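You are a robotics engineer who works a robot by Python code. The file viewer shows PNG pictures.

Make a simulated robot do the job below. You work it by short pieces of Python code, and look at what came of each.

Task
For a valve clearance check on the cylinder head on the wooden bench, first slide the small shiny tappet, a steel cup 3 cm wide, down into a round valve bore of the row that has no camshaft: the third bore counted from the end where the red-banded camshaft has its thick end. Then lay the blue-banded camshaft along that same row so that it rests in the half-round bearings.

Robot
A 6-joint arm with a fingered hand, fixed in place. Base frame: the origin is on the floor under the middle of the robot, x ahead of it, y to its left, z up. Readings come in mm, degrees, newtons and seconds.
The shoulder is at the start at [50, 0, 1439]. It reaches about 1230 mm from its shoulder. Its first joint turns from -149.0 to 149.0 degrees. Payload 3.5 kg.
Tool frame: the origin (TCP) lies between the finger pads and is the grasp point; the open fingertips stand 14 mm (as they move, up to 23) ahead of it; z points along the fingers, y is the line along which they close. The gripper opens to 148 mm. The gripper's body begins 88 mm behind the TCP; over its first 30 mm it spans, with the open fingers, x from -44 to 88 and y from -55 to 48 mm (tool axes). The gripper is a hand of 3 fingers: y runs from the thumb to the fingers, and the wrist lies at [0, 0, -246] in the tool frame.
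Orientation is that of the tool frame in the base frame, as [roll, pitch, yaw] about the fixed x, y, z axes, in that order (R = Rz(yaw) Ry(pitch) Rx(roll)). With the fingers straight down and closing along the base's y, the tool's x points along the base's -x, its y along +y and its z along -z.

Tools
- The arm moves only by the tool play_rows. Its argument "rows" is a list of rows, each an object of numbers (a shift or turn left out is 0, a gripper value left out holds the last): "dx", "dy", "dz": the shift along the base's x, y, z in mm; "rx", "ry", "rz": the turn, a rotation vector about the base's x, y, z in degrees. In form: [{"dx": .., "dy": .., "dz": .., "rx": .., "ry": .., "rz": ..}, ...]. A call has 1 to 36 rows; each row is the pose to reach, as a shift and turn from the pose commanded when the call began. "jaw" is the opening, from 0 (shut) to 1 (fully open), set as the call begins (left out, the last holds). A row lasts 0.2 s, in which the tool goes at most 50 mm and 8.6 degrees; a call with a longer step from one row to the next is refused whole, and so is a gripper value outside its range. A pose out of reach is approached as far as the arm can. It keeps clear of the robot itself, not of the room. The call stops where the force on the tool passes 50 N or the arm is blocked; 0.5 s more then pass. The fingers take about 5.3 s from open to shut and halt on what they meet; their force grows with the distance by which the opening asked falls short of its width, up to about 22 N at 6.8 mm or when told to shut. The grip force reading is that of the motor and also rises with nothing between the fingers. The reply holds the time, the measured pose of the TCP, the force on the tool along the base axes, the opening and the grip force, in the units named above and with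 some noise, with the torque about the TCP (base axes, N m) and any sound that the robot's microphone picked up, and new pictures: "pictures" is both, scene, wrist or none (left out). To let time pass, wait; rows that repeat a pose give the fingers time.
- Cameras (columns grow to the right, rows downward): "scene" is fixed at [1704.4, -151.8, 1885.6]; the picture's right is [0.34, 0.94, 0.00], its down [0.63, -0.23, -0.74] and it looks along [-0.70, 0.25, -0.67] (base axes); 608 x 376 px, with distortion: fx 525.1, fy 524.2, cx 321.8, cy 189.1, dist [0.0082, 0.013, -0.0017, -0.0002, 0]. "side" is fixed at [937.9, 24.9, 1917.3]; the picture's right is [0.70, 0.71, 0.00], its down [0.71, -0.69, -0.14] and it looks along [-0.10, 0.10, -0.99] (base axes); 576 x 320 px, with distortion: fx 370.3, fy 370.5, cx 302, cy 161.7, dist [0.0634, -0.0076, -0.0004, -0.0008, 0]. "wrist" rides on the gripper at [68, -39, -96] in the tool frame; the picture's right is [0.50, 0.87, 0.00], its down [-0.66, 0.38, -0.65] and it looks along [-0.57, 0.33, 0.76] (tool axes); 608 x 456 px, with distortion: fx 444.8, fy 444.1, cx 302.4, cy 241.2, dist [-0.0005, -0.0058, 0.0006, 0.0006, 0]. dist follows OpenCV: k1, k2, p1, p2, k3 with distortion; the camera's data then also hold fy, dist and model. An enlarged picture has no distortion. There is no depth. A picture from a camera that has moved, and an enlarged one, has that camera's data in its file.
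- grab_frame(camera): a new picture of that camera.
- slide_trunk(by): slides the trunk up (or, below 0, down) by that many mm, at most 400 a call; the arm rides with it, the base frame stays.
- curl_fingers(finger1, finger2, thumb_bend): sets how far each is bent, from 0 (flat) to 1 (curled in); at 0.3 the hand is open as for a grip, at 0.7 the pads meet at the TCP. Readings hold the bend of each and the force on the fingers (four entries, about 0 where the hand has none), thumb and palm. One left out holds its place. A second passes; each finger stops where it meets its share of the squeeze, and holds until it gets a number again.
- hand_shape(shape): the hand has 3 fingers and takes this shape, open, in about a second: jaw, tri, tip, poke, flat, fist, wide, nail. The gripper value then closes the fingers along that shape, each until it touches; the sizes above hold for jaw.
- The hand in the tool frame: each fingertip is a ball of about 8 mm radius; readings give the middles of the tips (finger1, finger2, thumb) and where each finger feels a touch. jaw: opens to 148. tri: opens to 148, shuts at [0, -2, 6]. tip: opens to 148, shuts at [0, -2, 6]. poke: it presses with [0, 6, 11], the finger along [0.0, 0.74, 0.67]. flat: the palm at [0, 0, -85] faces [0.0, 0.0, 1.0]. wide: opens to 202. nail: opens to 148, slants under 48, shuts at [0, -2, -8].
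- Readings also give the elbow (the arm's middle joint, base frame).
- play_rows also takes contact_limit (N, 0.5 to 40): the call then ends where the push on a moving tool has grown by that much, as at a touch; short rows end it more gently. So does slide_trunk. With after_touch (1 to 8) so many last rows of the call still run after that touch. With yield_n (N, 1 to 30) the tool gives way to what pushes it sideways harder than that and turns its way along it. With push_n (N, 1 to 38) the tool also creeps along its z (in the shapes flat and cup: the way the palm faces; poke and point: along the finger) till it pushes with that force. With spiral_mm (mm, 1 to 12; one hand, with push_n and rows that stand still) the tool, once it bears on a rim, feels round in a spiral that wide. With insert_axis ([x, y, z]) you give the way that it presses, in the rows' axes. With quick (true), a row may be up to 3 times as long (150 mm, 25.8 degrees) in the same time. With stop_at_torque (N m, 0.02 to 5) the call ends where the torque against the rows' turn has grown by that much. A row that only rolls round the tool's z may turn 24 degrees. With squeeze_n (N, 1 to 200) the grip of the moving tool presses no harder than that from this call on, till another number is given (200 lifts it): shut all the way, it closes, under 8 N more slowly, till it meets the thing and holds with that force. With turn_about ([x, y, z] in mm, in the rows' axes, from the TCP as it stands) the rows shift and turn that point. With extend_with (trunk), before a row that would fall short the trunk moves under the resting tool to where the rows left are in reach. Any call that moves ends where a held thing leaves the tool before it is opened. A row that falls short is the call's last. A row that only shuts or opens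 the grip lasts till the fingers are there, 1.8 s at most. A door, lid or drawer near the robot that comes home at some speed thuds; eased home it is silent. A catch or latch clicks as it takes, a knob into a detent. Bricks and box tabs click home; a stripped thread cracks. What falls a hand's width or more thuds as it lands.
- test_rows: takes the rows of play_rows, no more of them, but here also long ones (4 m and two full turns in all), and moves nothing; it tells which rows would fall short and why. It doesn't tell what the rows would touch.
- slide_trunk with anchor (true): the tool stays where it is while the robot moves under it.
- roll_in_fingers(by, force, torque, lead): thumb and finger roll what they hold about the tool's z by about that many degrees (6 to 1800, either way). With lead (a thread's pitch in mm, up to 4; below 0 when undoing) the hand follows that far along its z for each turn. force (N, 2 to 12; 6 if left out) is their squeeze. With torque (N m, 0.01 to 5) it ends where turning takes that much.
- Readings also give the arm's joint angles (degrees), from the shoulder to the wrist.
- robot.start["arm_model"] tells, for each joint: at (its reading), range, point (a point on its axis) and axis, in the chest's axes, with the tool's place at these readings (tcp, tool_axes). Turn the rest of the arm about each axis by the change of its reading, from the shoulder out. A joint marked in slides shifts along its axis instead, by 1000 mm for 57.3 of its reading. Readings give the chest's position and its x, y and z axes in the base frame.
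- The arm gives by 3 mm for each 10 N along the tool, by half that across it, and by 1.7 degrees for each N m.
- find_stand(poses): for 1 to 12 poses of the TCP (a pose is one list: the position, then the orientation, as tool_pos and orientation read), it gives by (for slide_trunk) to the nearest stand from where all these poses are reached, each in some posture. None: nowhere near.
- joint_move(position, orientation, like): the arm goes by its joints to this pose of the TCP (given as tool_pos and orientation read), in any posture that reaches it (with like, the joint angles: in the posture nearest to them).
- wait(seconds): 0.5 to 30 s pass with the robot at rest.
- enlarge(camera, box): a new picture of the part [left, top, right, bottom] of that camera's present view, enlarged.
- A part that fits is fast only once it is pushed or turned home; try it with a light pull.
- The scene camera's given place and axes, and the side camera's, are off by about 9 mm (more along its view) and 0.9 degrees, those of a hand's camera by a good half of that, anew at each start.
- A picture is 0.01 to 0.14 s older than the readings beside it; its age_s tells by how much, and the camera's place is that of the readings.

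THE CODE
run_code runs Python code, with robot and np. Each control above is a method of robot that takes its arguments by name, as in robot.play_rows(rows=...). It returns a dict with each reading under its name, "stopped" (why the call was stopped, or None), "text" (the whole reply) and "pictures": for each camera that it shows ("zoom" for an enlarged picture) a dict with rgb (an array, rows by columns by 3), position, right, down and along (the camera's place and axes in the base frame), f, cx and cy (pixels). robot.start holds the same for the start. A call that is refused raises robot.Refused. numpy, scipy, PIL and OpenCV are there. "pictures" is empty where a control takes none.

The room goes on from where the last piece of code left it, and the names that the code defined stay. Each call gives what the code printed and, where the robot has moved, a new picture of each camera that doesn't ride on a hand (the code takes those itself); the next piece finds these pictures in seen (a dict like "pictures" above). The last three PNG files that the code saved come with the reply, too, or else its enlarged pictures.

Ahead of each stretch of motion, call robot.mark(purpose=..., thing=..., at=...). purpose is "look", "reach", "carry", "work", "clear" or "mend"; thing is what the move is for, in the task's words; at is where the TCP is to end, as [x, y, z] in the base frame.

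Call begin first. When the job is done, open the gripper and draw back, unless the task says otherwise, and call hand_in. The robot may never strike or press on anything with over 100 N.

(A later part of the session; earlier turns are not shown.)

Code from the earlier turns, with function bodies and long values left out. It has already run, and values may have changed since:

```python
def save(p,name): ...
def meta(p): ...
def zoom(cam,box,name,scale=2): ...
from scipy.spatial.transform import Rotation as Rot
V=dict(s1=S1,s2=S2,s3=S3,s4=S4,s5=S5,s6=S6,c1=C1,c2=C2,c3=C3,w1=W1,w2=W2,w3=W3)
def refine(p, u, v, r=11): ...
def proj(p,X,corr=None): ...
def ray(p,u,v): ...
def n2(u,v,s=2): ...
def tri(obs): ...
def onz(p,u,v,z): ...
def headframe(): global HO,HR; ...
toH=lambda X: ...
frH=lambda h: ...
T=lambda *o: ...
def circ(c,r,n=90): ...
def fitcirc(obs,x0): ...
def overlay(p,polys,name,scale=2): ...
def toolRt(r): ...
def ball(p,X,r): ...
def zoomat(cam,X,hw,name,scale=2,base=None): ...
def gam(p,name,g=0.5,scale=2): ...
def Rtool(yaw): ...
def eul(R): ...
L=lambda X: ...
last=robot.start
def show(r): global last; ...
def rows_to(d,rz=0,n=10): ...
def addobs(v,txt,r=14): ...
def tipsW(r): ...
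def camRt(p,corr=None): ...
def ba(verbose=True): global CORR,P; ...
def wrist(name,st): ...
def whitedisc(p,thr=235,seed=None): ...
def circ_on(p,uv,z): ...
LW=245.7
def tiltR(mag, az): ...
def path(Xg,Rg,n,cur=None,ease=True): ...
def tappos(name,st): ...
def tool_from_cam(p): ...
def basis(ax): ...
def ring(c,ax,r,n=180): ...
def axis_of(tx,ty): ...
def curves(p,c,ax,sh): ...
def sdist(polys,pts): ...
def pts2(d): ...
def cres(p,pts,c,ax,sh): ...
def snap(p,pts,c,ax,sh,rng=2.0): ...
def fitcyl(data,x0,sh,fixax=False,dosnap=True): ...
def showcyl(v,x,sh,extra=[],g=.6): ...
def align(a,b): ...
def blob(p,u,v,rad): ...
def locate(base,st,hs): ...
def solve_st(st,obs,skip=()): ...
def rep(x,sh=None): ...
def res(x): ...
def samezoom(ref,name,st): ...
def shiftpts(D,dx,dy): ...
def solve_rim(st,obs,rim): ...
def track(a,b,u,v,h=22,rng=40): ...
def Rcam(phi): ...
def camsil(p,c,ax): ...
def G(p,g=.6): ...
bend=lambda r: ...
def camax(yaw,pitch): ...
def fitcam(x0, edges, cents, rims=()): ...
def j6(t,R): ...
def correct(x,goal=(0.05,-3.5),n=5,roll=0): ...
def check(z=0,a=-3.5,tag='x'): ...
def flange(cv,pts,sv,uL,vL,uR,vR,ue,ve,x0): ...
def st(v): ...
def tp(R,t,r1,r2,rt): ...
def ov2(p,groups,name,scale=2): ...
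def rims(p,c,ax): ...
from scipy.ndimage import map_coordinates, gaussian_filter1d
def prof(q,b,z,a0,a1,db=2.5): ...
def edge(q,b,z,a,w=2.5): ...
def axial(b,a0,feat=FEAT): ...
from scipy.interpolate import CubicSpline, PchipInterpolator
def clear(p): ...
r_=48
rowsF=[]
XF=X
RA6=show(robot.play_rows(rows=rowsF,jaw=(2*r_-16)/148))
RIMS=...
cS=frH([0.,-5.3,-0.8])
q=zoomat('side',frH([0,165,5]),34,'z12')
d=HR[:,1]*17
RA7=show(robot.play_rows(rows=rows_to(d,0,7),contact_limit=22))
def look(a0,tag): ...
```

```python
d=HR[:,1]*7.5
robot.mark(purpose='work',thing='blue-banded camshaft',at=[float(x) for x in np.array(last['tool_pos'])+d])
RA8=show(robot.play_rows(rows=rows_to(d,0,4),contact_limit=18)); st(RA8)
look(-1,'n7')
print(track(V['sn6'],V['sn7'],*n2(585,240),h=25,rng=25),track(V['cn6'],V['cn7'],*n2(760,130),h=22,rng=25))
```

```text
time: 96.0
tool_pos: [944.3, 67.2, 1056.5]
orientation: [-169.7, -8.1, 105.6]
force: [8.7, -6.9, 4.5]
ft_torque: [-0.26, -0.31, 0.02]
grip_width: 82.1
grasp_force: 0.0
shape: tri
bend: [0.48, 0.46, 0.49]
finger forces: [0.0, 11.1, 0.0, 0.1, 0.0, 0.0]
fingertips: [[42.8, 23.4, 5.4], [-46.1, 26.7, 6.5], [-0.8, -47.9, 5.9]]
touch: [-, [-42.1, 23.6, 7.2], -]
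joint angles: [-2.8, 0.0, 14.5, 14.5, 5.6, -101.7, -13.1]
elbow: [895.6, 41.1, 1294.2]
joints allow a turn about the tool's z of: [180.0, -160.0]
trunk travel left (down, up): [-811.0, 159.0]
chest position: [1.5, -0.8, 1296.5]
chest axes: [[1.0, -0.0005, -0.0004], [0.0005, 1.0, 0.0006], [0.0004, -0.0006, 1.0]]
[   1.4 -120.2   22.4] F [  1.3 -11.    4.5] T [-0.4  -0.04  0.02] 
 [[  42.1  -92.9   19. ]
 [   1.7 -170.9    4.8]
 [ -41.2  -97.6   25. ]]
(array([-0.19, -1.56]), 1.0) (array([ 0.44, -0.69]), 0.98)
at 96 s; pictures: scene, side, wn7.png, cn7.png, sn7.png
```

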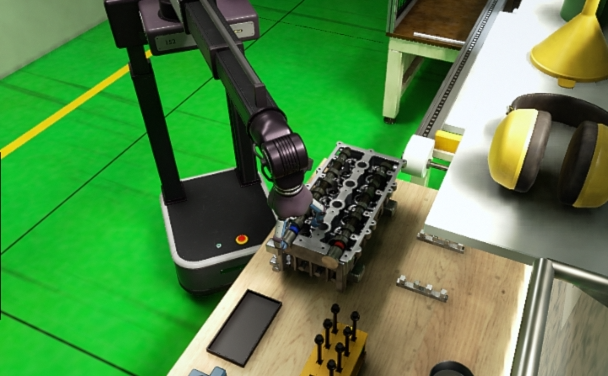

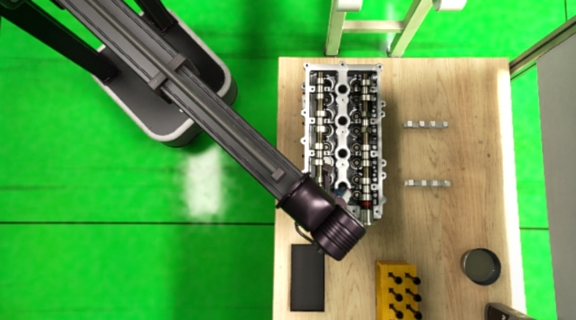

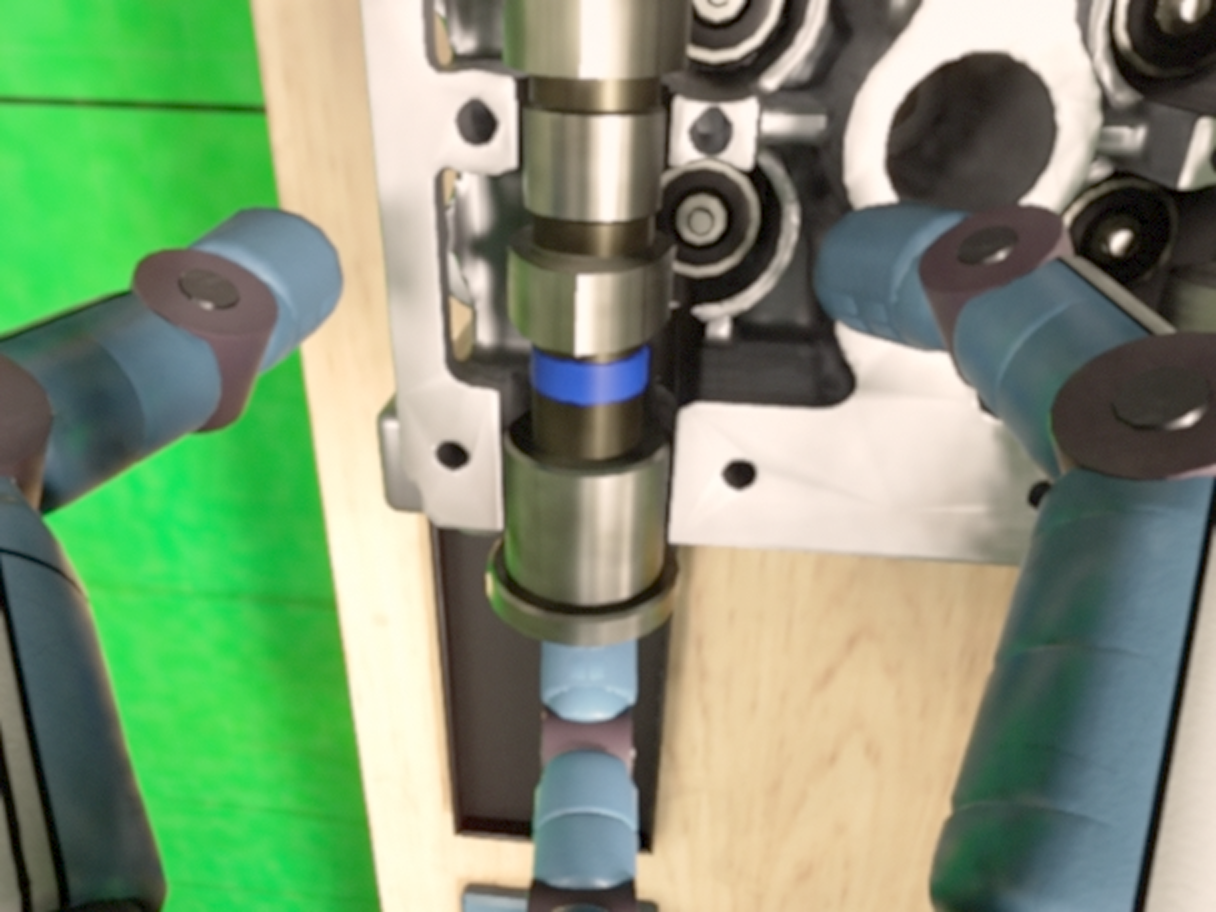

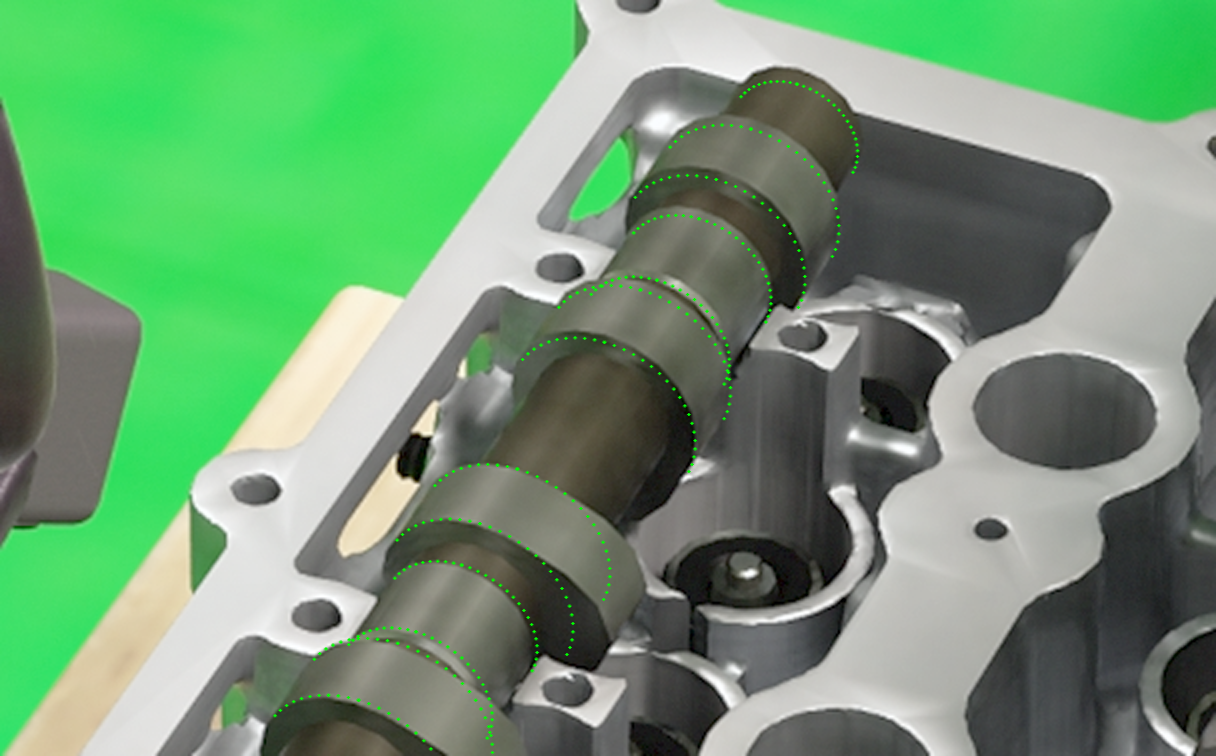

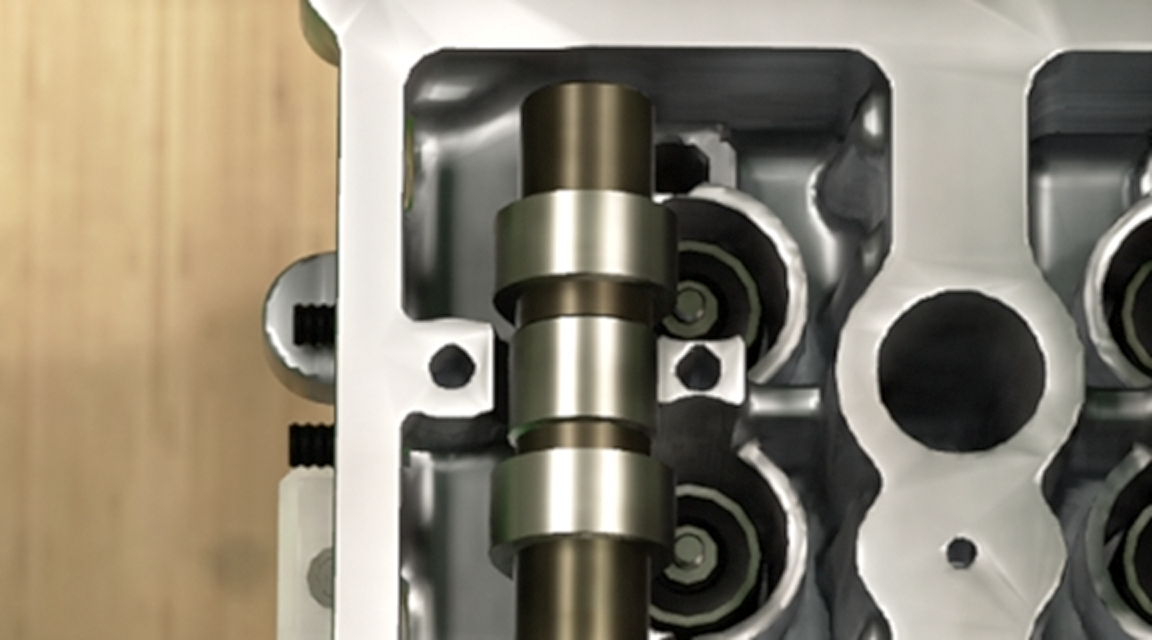

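```python
d=HR[:,1]*5
robot.mark(purpose='work',thing='blue-banded camshaft',at=[float(x) for x in np.array(last['tool_pos'])+d])
RA9=show(robot.play_rows(rows=rows_to(d,0,4),contact_limit=12)); st(RA9)
look(-1,'n8')
print(track(V['sn6'],V['sn8'],*n2(585,240),h=25,rng=25),track(V['cn6'],V['cn8'],*n2(760,130),h=22,rng=25),track(V['sn6'],V['sn8'],*n2(960,370),h=45,rng=10))
```

```text
time: 97.4
tool_pos: [944.2, 67.3, 1055.7]
orientation: [-170.1, -7.8, 105.8]
force: [15.3, -11.6, 3.2]
ft_torque: [-0.32, -0.31, 0.09]
grip_width: 82.6
grasp_force: 0.0
shape: tri
bend: [0.48, 0.45, 0.49]
finger forces: [0.0, 19.1, 0.1, 0.0, 0.1, 0.0]
fingertips: [[42.8, 23.4, 5.4], [-46.7, 26.7, 6.3], [-0.8, -47.9, 5.9]]
touch: [-, [-41.8, 25.4, 5.9], -]
joint angles: [-2.9, 0.0, 14.4, 14.4, 5.3, -101.4, -12.9]
elbow: [892.9, 45.9, 1296.6]
joints allow a turn about the tool's z of: [180.0, -160.0]
trunk travel left (down, up): [-811.0, 159.0]
chest position: [1.1, -0.8, 1296.5]
chest axes: [[1.0, -0.0007, -0.001], [0.0007, 1.0, 0.0011], [0.001, -0.0011, 1.0]]
[   1.4 -120.1   21.6] F [  2.6 -19.    3.2] T [-0.45  0.01  0.09] 
 [[  42.   -92.7   18.1]
 [   1.6 -171.5    4.6]
 [ -41.2  -97.6   23.9]]
(array([-0.19, -1.69]), 1.0) (array([ 0.94, -0.56]), 0.98) (array([-0.06, -0.06]), 1.0)
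at 97 s; pictures: scene, side, wn8.png, cn8.png, sn8.png
```

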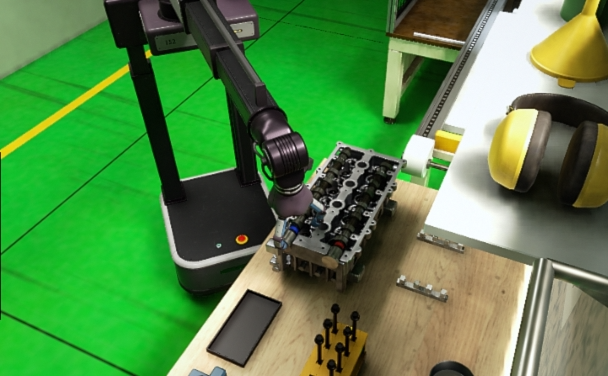

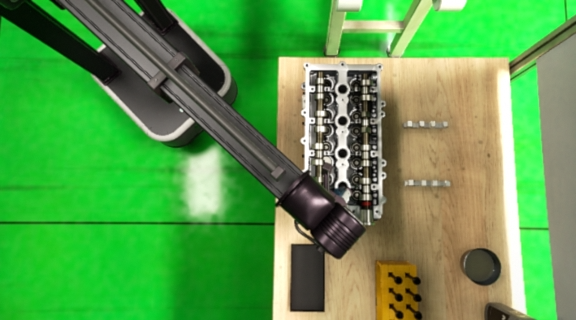

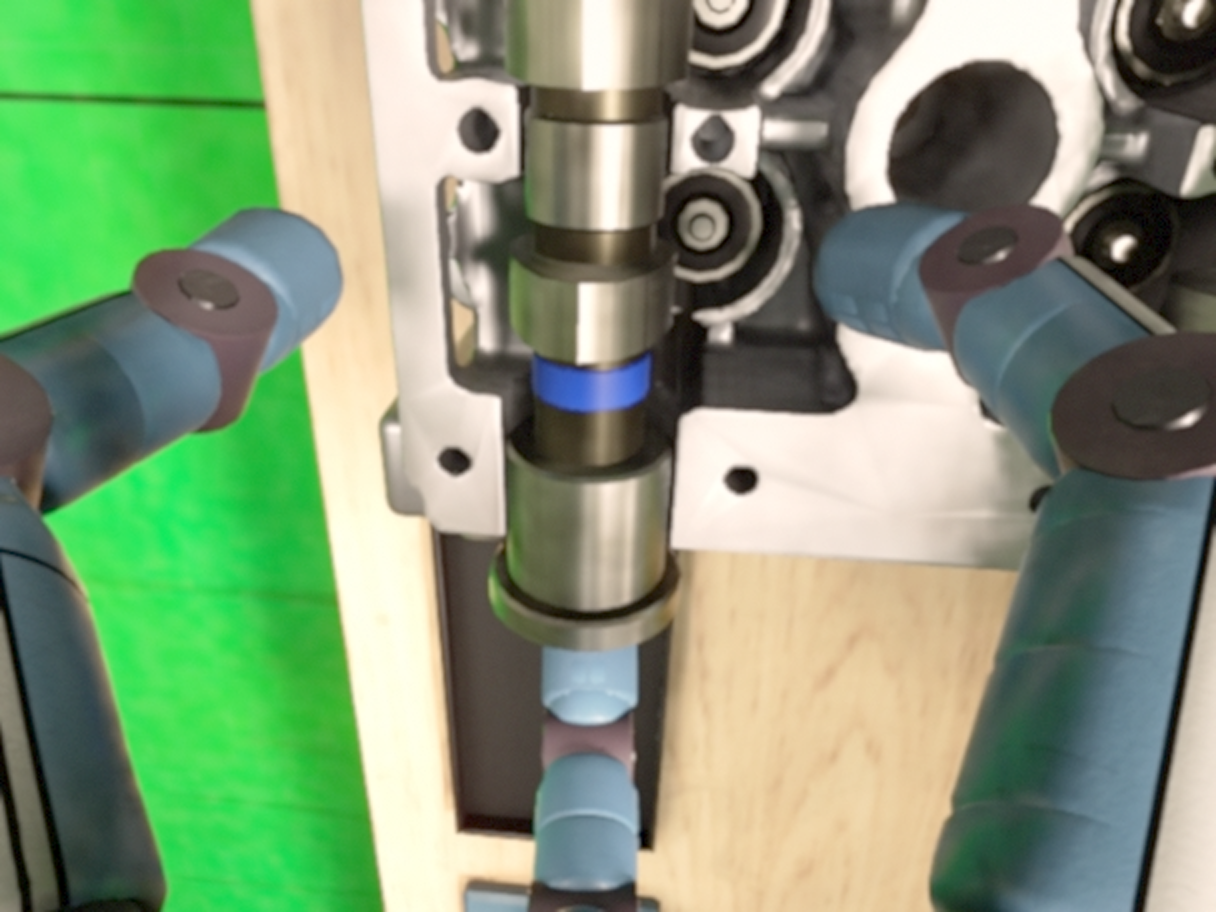

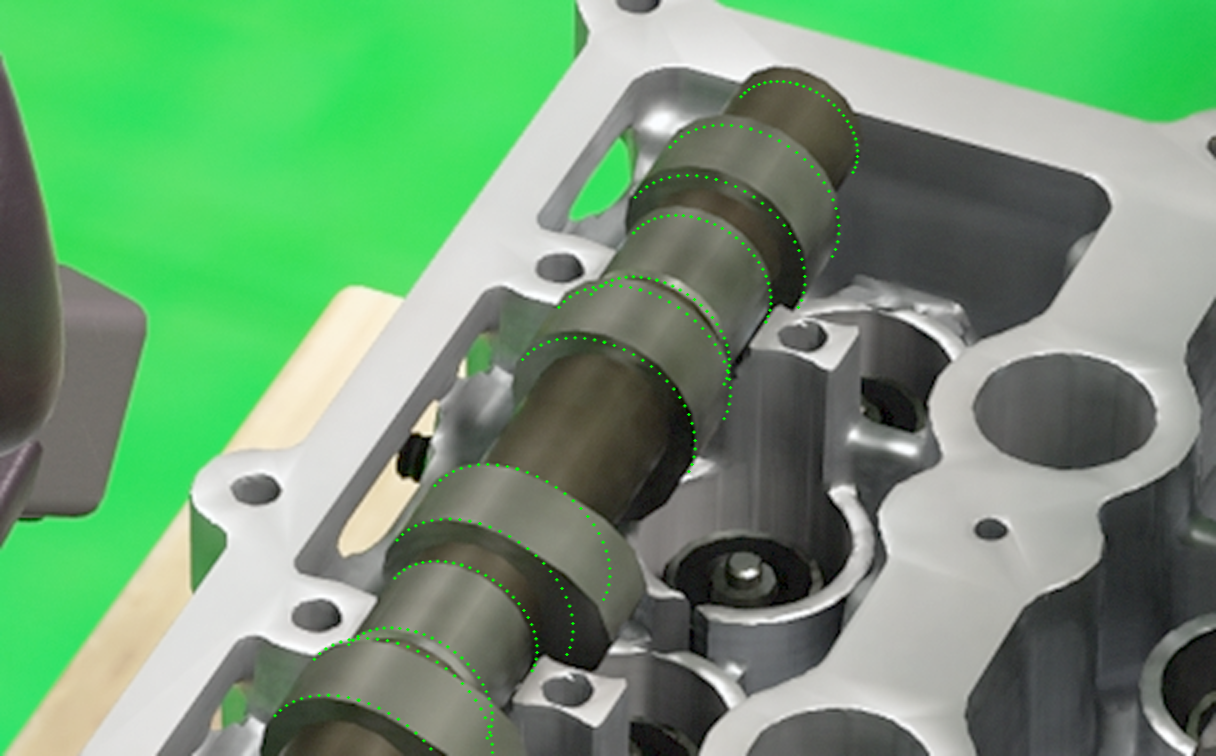

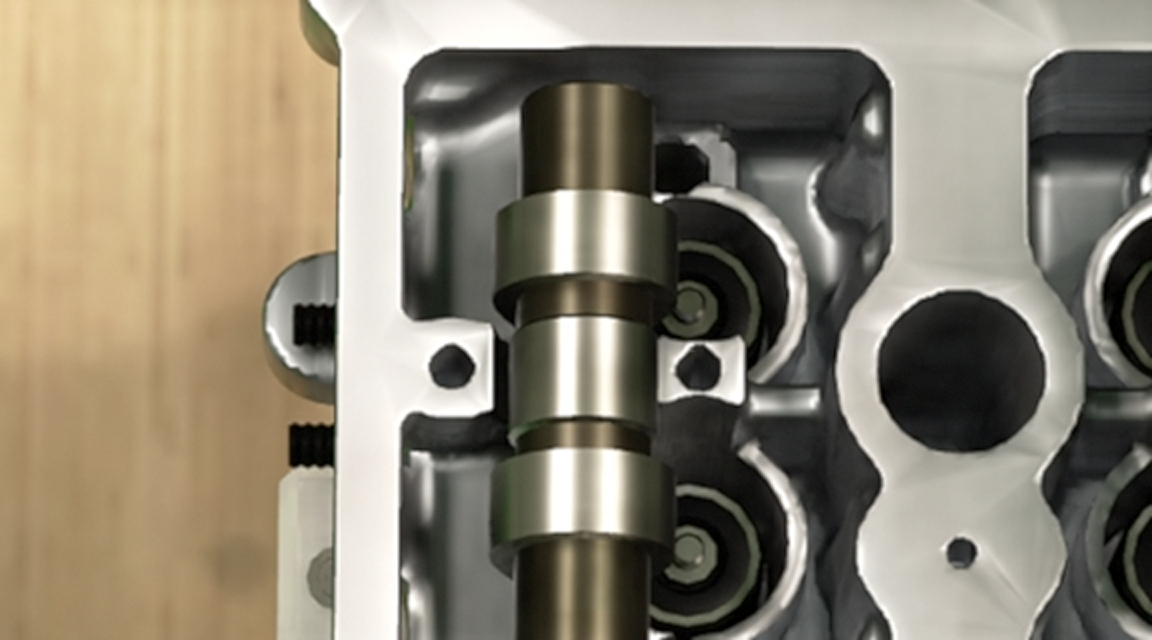

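```python
# commanded (unloaded) pose
R0,t0=toolRt(RA6); t0=t0+HR[:,1]*29.5
def tipsT(r): return np.array([[.866*r,.5*r,6],[-.866*r,.5*r,6],[0,-r,6]])
TP=tipsT(56)
def mk(R0,t0,seq,k=2,TP=TP,verbose=True):
    rows=[]
    for (b,a),dphi in seq:
        g=HR[:,1]*dphi; Rk=Rot.from_rotvec(np.radians(g)).as_matrix()@R0
        X=frH([b,a,0])-Rk@TP[k]; X[2]=t0[2]+LW*(Rk[2,2]-R0[2,2]); d=X-t0
        rows.append(dict(dx=float(d[0]),dy=float(d[1]),dz=float(d[2]),rx=float(g[0]),ry=float(g[1]),rz=float(g[2])))
        if verbose: print(np.round([toH(X+Rk@v) for v in TP],1).tolist())
    return rows,Rk,X
p0=toH(t0+R0@TP[2]); print(p0)
wp=np.array([p0[:2],[-46,-96],[-36,-103],[-18,-102.5],[-3,-103.5]])
u=np.r_[0,np.cumsum(np.linalg.norm(np.diff(wp,axis=0),axis=1))]; sp=PchipInterpolator(u/u[-1],wp)
n=13; seq=[]
for k in range(1,n+1):
    s=k/n; s=1-(1-s)**1.7; s2=min(1,s/.65); seq.append((sp(s),-7.5*s2*s2*(3-2*s2)))
rowsR,R1,t1=mk(R0,t0,seq)
print(robot.test_rows(rows=rowsR)['text'])
```

```text
[-47.85 -82.9   28.14]
[[49.5, -87.6, 20.6], [2.8, -171.2, 5.0], [-47.2, -91.1, 27.2]]
[[51.3, -93.5, 21.6], [5.0, -177.0, 4.6], [-45.6, -96.9, 25.4]]
[[56.6, -98.2, 22.9], [10.9, -181.8, 4.4], [-40.3, -101.7, 23.5]]
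[[62.5, -99.6, 24.3], [17.4, -183.1, 4.4], [-34.4, -103.0, 22.0]]
[[68.0, -99.4, 25.3], [23.3, -182.9, 4.6], [-28.8, -102.8, 21.2]]
[[73.3, -99.2, 25.7], [28.7, -182.7, 4.7], [-23.5, -102.6, 20.9]]
[[78.1, -99.1, 25.7], [33.5, -182.6, 4.7], [-18.7, -102.5, 20.9]]
[[82.3, -99.1, 25.7], [37.7, -182.7, 4.7], [-14.5, -102.6, 20.9]]
[[86.0, -99.3, 25.7], [41.4, -182.9, 4.7], [-10.9, -102.8, 20.9]]
[[89.0, -99.6, 25.7], [44.4, -183.1, 4.7], [-7.8, -103.0, 20.9]]
[[91.4, -99.8, 25.7], [46.8, -183.4, 4.7], [-5.4, -103.2, 20.9]]
[[93.1, -100.0, 25.7], [48.5, -183.5, 4.7], [-3.7, -103.4, 20.9]]
[[93.8, -100.1, 25.7], [49.2, -183.6, 4.7], [-3.0, -103.5, 20.9]]
every row is in reach
fingertips at the last pose, as now bent (base frame): [[995.0, 140.0, 1059.0], [1022.0, 58.0, 1040.0], [938.0, 79.0, 1055.0]]
at 97 s; pictures: scene, side
```

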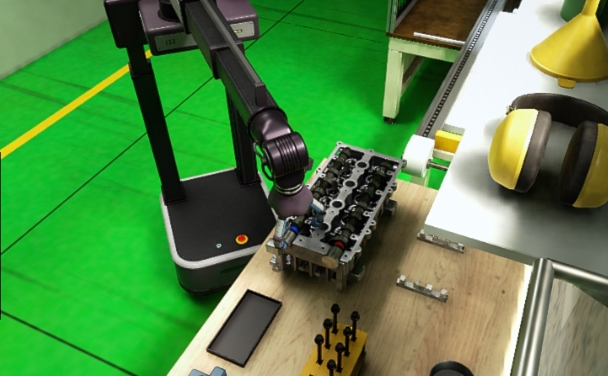

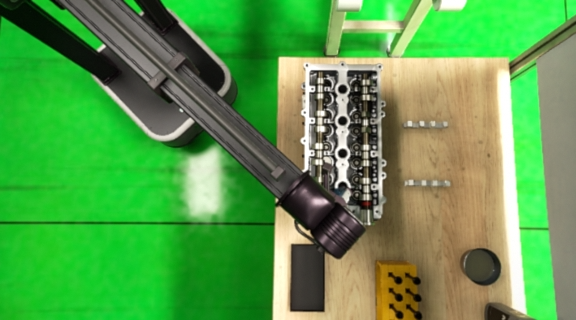

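```python
wp=np.array([p0[:2],[-47,-98],[-37,-103],[-18,-102],[-3,-103]])
u=np.r_[0,np.cumsum(np.linalg.norm(np.diff(wp,axis=0),axis=1))]; sp=PchipInterpolator(u/u[-1],wp)
n=14; seq=[]
for k in range(1,n+1):
    s=k/n; s=1-(1-s**1.15)**1.8; s2=min(1,s/.68); seq.append((sp(s),-9*s2*s2*(3-2*s2)))
rowsR,R1,t1=mk(R0,t0,seq,verbose=False)
assert robot.test_rows(rows=rowsR)['text'].startswith('every')
robot.mark(purpose='work',thing='blue-banded camshaft',at=[float(x) for x in t1])
RB1=show(robot.play_rows(rows=rowsR,jaw=(2*56-16)/148)); st(RB1)
look(-4.8,'n9')
print(track(V['sn8'],V['sn9'],*n2(585,240),h=25,rng=25),track(V['cn8'],V['cn9'],*n2(790,100),h=16,rng=25))
```

```text
time: 100.9
tool_pos: [981.8, 92.5, 1058.1]
orientation: [-177.4, -13.4, 107.3]
force: [-2.4, -2.8, 2.0]
ft_torque: [-0.06, 0.19, 0.08]
grip_width: 96.5
grasp_force: 0.1
shape: tri
bend: [0.44, 0.44, 0.44]
finger forces: [0.1, 0.1, 0.0, 0.0, 4.2, 0.0]
fingertips: [[48.5, 27.5, 6.4], [-47.6, 28.0, 5.4], [0.0, -57.3, 6.2]]
touch: [-, -, [-0.1, -54.4, 10.4]]
joint angles: [-2.4, 0.0, 14.9, 14.9, 12.3, -95.9, -14.5]
elbow: [907.6, 38.1, 1296.2]
joints allow a turn about the tool's z of: [180.0, -150.0]
trunk travel left (down, up): [-811.0, 159.0]
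chest position: [-0.8, 0.9, 1296.7]
chest axes: [[1.0, -0.0001, 0.0004], [0.0001, 1.0, 0.0001], [-0.0004, -0.0001, 1.0]]
[  45.8 -128.8   24. ] F [-3.7 -0.3  2. ] T [0.09 0.18 0.08] 
 [[  92.6  -98.    27.8]
 [  49.6 -181.3    6.5]
 [  -4.7 -101.4   20.5]]
(array([-2.69,  1.19]), 0.99) (array([-3.44,  0.56]), 0.99)
at 101 s; pictures: scene, side, wn9.png, cn9.png, sn9.png
```

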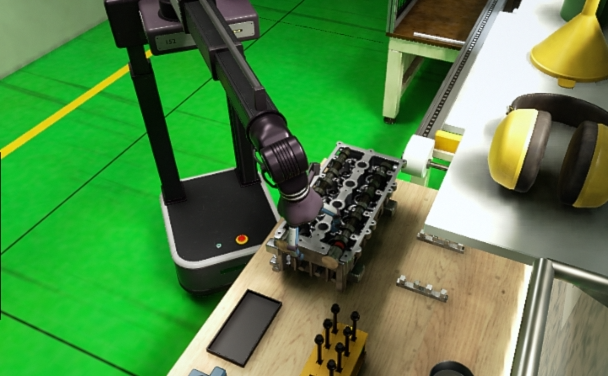

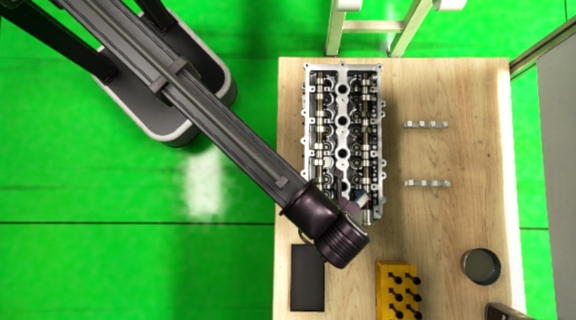

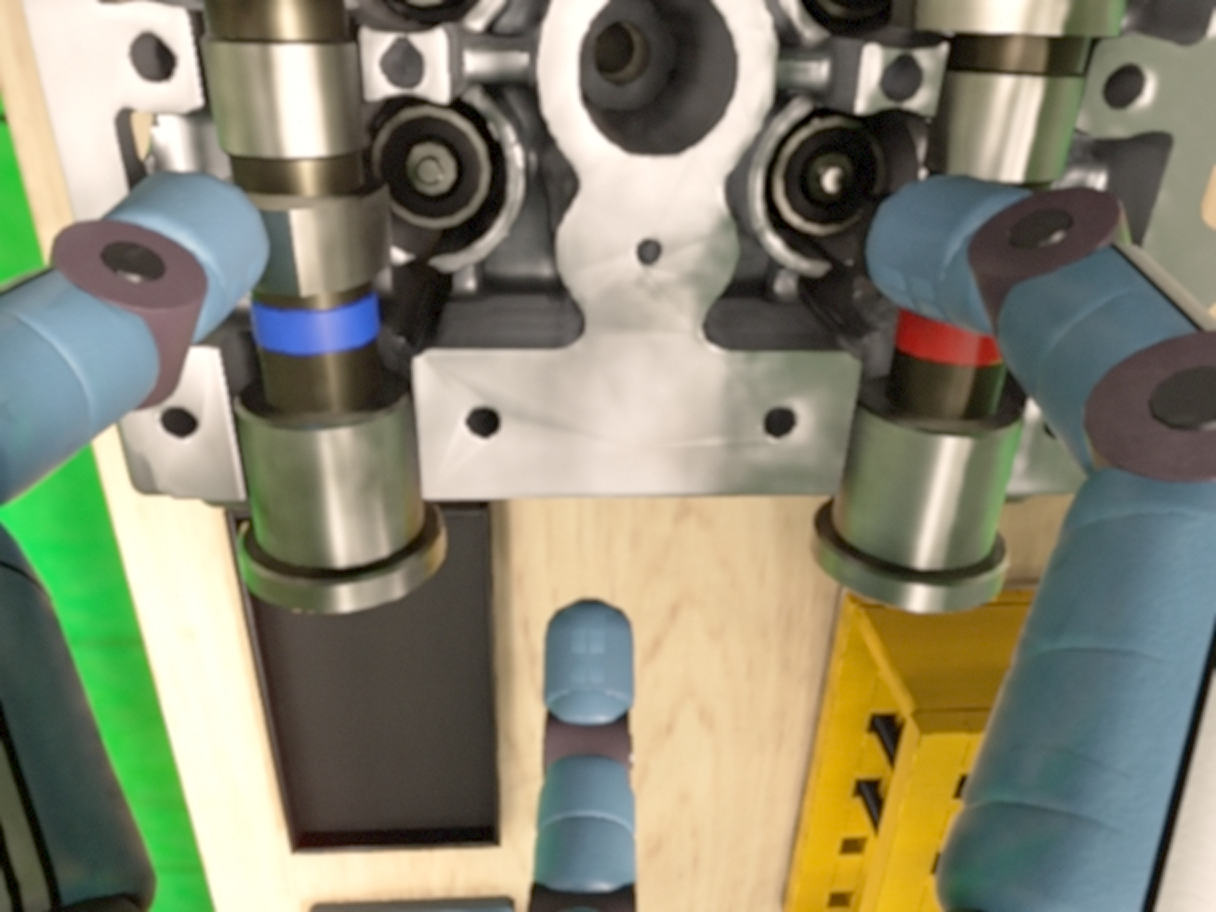

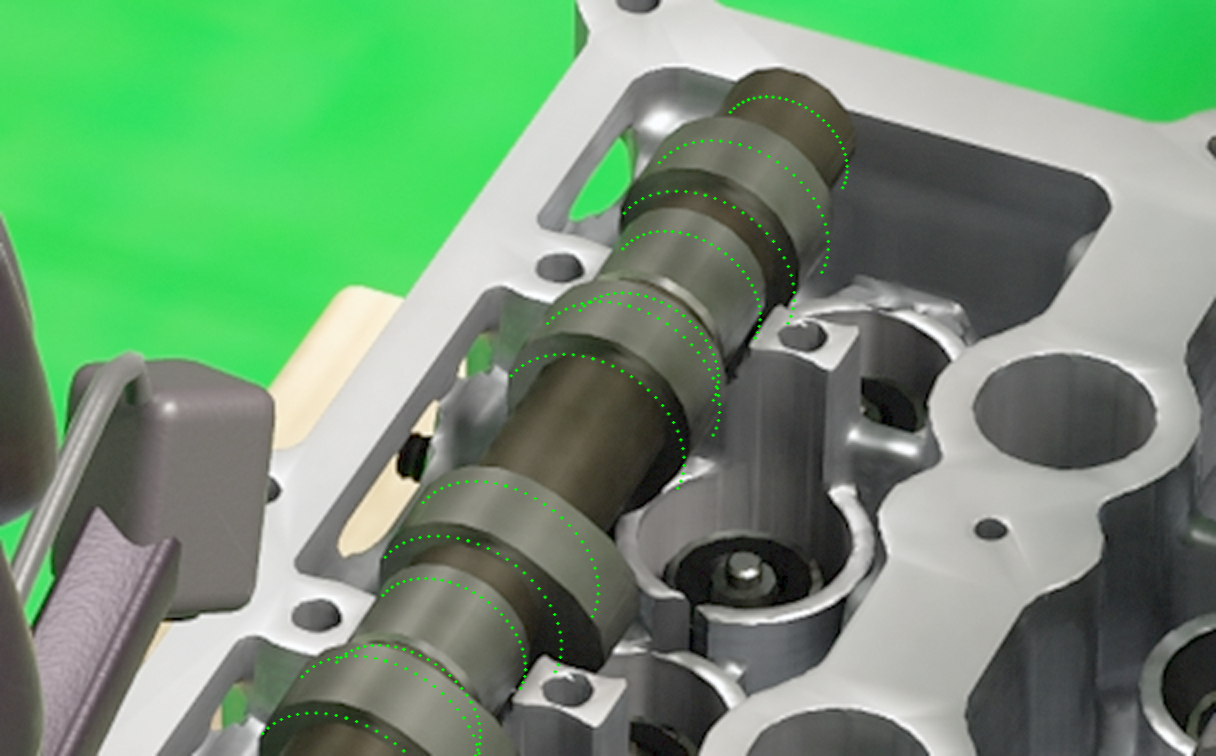

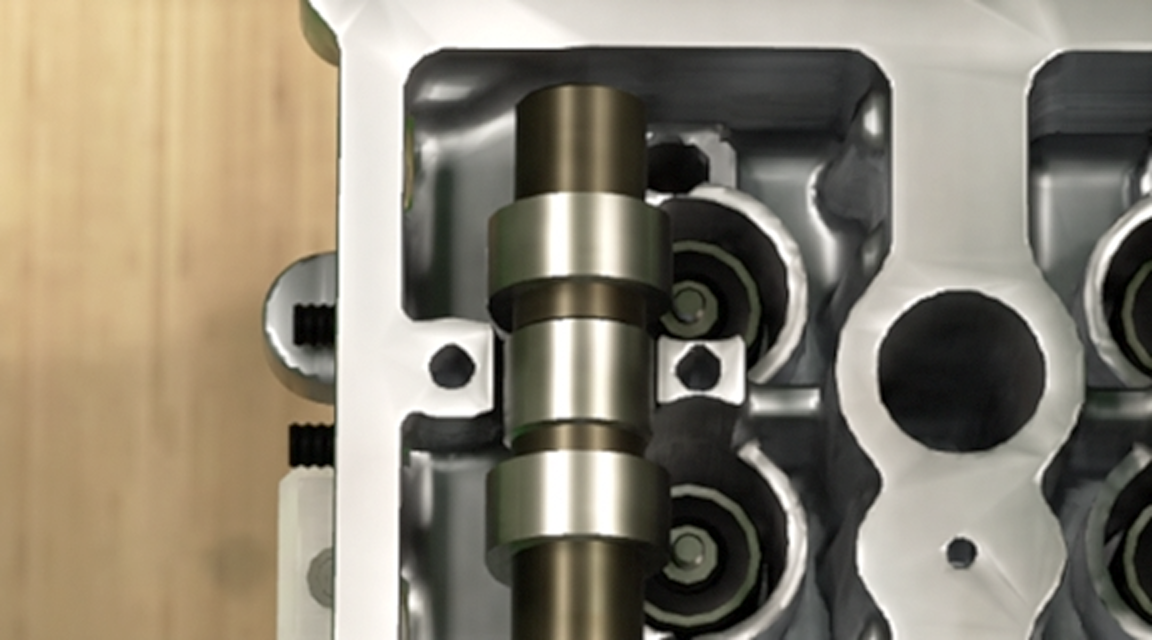

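```python
check(z=-0.8,a=-4.4,tag='m1')
for nm,k,(u,v) in [('tip','b',(565,100)),('J4','b',(565,205)),('s34','b',(565,320)),('J3','b',(563,440)),('s23','b',(563,560)),('s12','a',(577,120)),('J1','a',(577,262))]:
    print(nm,track(V['sn5'+k],V['sm1'+k],*n2(u,v),h=14,rng=6))
def lat(q,a,r,z=0,b0=0):
    B=np.arange(b0-r-4,b0+r+4,.05); g=q['rgb'].astype(float); out=0
    for k in np.linspace(-2.5,2.5,7):
        X0,X1=frH([B[0],a+k,z]),frH([B[-1],a+k,z]); uv=proj(q,X0+np.outer(np.linspace(0,1,len(B)),X1-X0))
        out=out+np.array([map_coordinates(g[...,c]**.5,[uv[:,1],uv[:,0]],order=1,mode='nearest') for c in range(3)])
    d=np.linalg.norm(gaussian_filter1d(out,6,order=1,axis=1),axis=0)
    return [round(B[np.argmax(d*(np.abs(B-b0-.5-sg*r)<2))],2) for sg in(-1,1)]
for a,r,z,k in [(188,9.4,5,'b'),(115,9.4,3.5,'b'),(36,9.4,2,'b'),(-44,9.4,1,'a'),(-83,10.9,0,'a')]:
    print(a,lat(V['sn5'+k],a,r,z),lat(V['sm1'+k],a,r,z))
q=zoomat('scene',frH([0,20,5]),32,'z13'); ov2(G(q,.5),[((0,255,0),rims(q,frH([0,-5.1,-.8]),HR[:,1]))],'z13.png')
```

```text
tip (array([-1.31, -0.44]), 1.0)
J4 (array([-1.06, -0.19]), 1.0)
s34 (array([-0.69, -0.31]), 1.0)
J3 (array([-0.56, -0.44]), 1.0)
s23 (array([-0.44, -0.06]), 1.0)
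s12 (array([ 0.31, -0.56]), 1.0)
J1 (array([ 0.69, -6.31]), 0.83)
188 [np.float64(-7.9), np.float64(11.3)] [np.float64(-8.75), np.float64(10.05)]
115 [np.float64(-8.45), np.float64(10.1)] [np.float64(-8.9), np.float64(9.05)]
36 [np.float64(-8.6), np.float64(10.7)] [np.float64(-8.75), np.float64(10.2)]
-44 [np.float64(-8.9), np.float64(10.3)] [np.float64(-9.0), np.float64(10.05)]
-83 [np.float64(-11.8), np.float64(12.95)] [np.float64(-9.35), np.float64(11.6)]
at 101 s; pictures: cm1.png, sm1.png, z13.png
```

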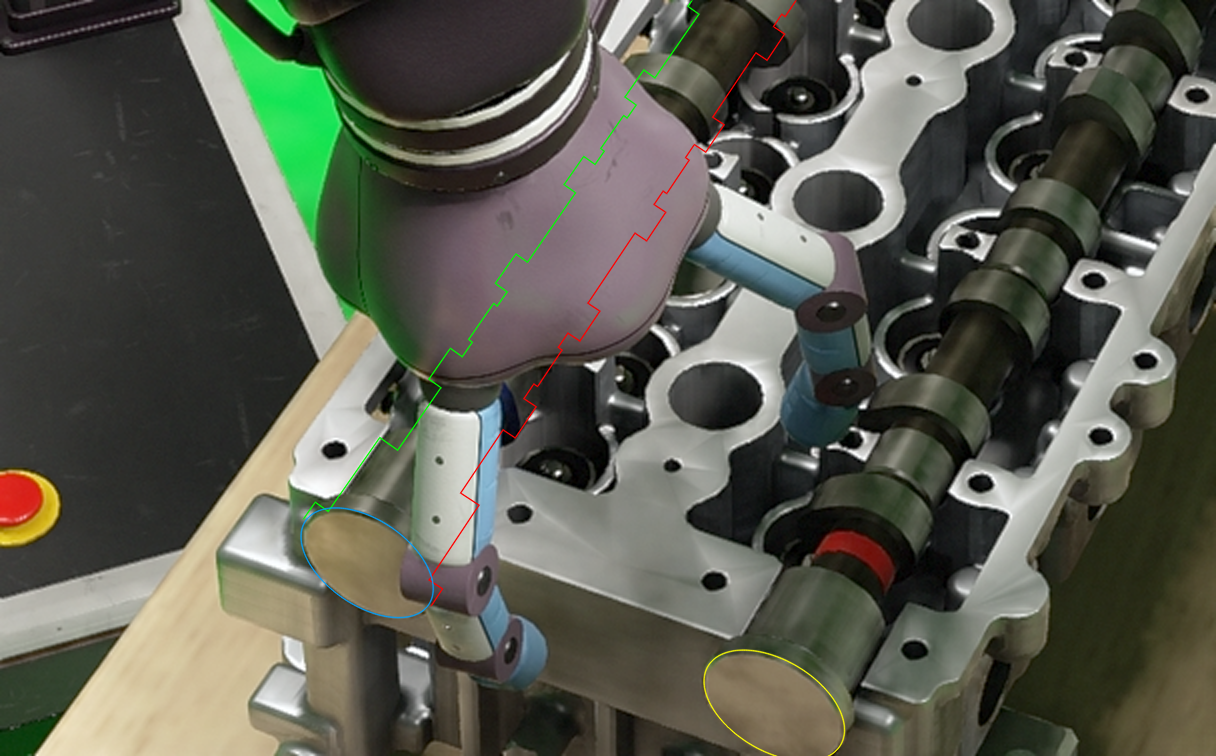

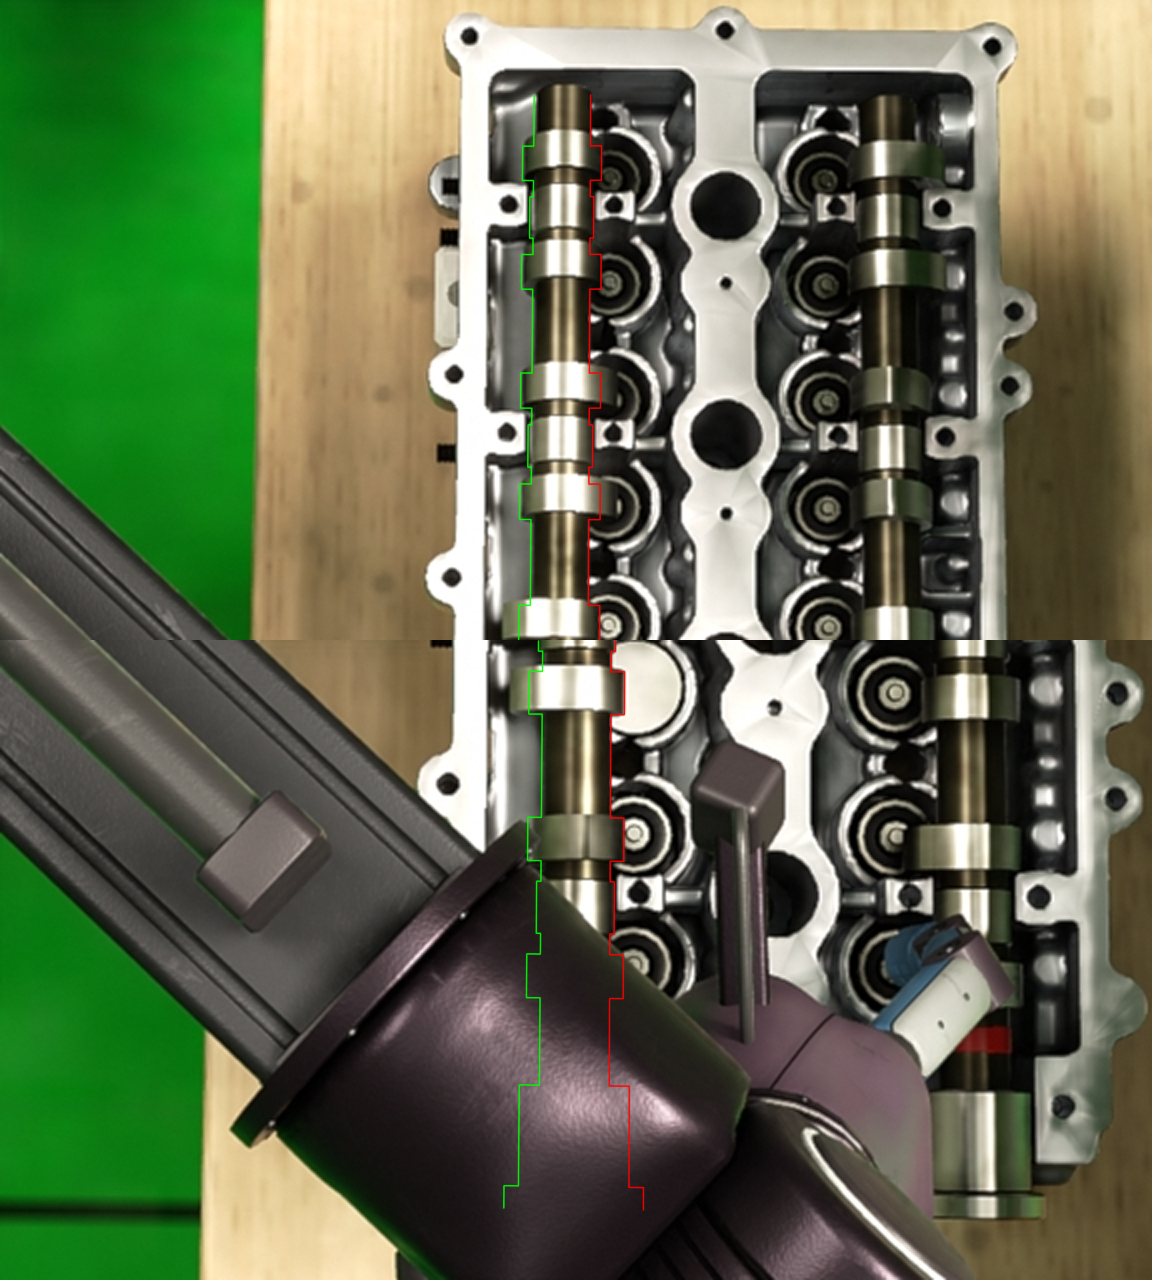

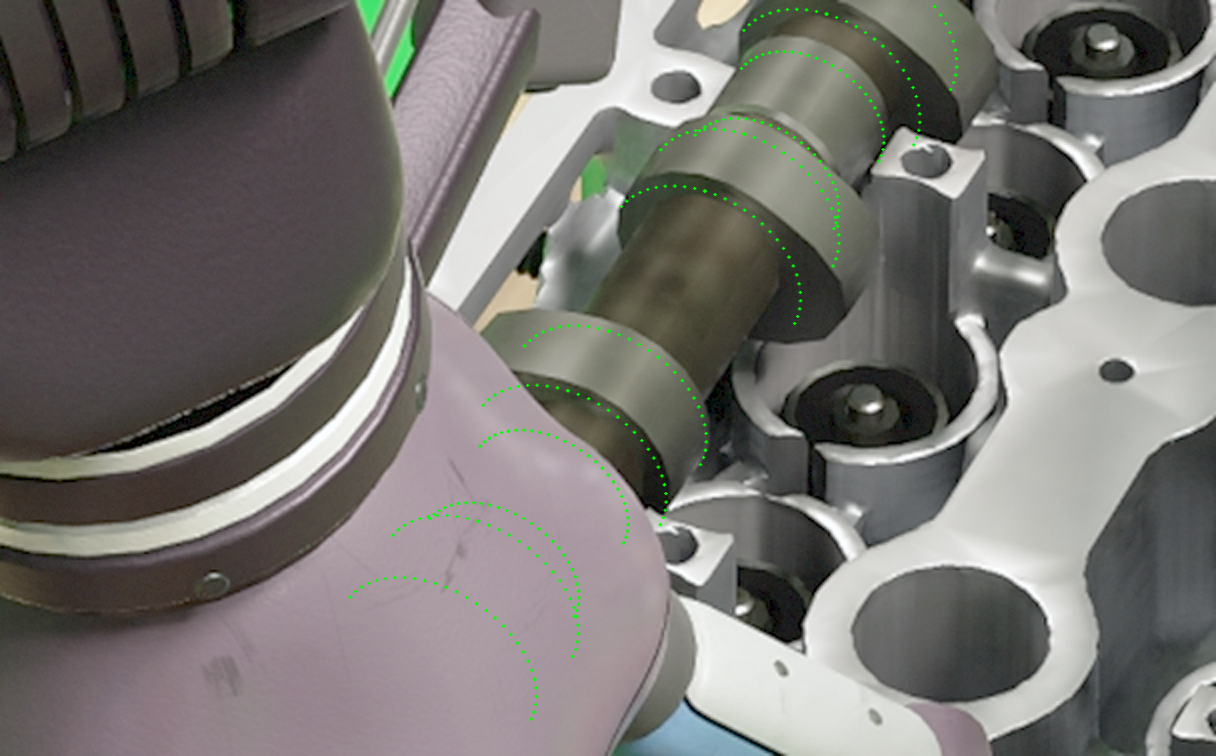

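```python
p0=toH(t1+R1@TP[2]); print(p0)
wp=np.array([p0[:2],[-9,-107],[-11,-115],[-9.5,-126],[-9.3,-138]])
u=np.r_[0,np.cumsum(np.linalg.norm(np.diff(wp,axis=0),axis=1))]; sp=PchipInterpolator(u/u[-1],wp)
n=11; seq=[]
for k in range(1,n+1):
    s=k/n; s=1-(1-s**1.15)**1.6; s2=min(1,s/.6); seq.append((sp(s),-5.8*s2*s2*(3-2*s2)))
rowsS,R2,t2=mk(R1,t1,seq)
assert robot.test_rows(rows=rowsS)['text'].startswith('every')
robot.mark(purpose='work',thing='blue-banded camshaft',at=[float(x) for x in t2])
RB2=show(robot.play_rows(rows=rowsS)); st(RB2)
look(-6.1,'m2')
print(track(V['sn9'],V['sm2'],*n2(585,240),h=25,rng=25),track(V['cn9'],V['cm2'],*n2(790,100),h=16,rng=28))
```

```text
[  -3.   -103.     19.96]
[[89.7, -101.4, 27.7], [45.9, -184.9, 5.2], [-6.9, -104.8, 19.7]]
[[87.0, -104.4, 29.3], [43.6, -188.0, 5.8], [-9.4, -107.8, 19.1]]
[[85.3, -108.9, 31.4], [42.7, -192.5, 6.7], [-10.7, -112.3, 18.4]]
[[84.8, -113.5, 33.5], [42.8, -197.0, 7.7], [-10.9, -116.9, 18.0]]
[[85.3, -117.8, 34.8], [43.7, -201.3, 8.3], [-10.2, -121.2, 17.8]]
[[85.9, -121.8, 34.9], [44.3, -205.3, 8.4], [-9.5, -125.2, 17.8]]
[[86.0, -125.5, 34.9], [44.4, -209.0, 8.4], [-9.4, -128.9, 17.8]]
[[86.1, -128.7, 34.9], [44.5, -212.3, 8.4], [-9.4, -132.2, 17.8]]
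[[86.1, -131.5, 34.9], [44.5, -215.0, 8.4], [-9.3, -134.9, 17.8]]
[[86.1, -133.5, 34.9], [44.6, -217.1, 8.4], [-9.3, -137.0, 17.8]]
[[86.1, -134.6, 34.9], [44.6, -218.1, 8.4], [-9.3, -138.0, 17.8]]
time: 104.2
tool_pos: [1003.6, 61.8, 1059.5]
orientation: [177.1, -16.0, 108.6]
force: [-1.7, -0.7, 0.5]
ft_torque: [-0.01, 0.04, 0.02]
grip_width: 96.1
grasp_force: 0.1
shape: tri
bend: [0.44, 0.44, 0.44]
finger forces: [0.1, 0.0, 0.0, 0.1, 1.0, 0.1]
fingertips: [[48.5, 27.5, 6.4], [-47.6, 28.0, 5.4], [-0.5, -56.4, 6.0]]
touch: [-, -, [-0.3, -54.0, 12.4]]
joint angles: [0.3, 0.0, 15.0, 15.0, 16.0, -92.5, -18.2]
elbow: [913.3, -4.0, 1297.6]
joints allow a turn about the tool's z of: [190.0, -150.0]
trunk travel left (down, up): [-811.0, 159.0]
chest position: [-0.4, 1.0, 1296.7]
chest axes: [[1.0, 0.0, 0.0001], [0.0, 1.0, 0.0], [-0.0001, 0.0, 1.0]]
[  39.6 -165.9   25.4] F [-1.7  0.7  0.5] T [0.02 0.04 0.02] 
 [[  85.8 -135.2   34. ]
 [  45.1 -218.5    8.5]
 [  -9.8 -139.3   16.8]]
(array([0.56, 0.44]), 1.0) (array([ 0.31, -0.19]), 1.0)
at 104 s; pictures: scene, side, wm2.png, cm2.png, sm2.png
```

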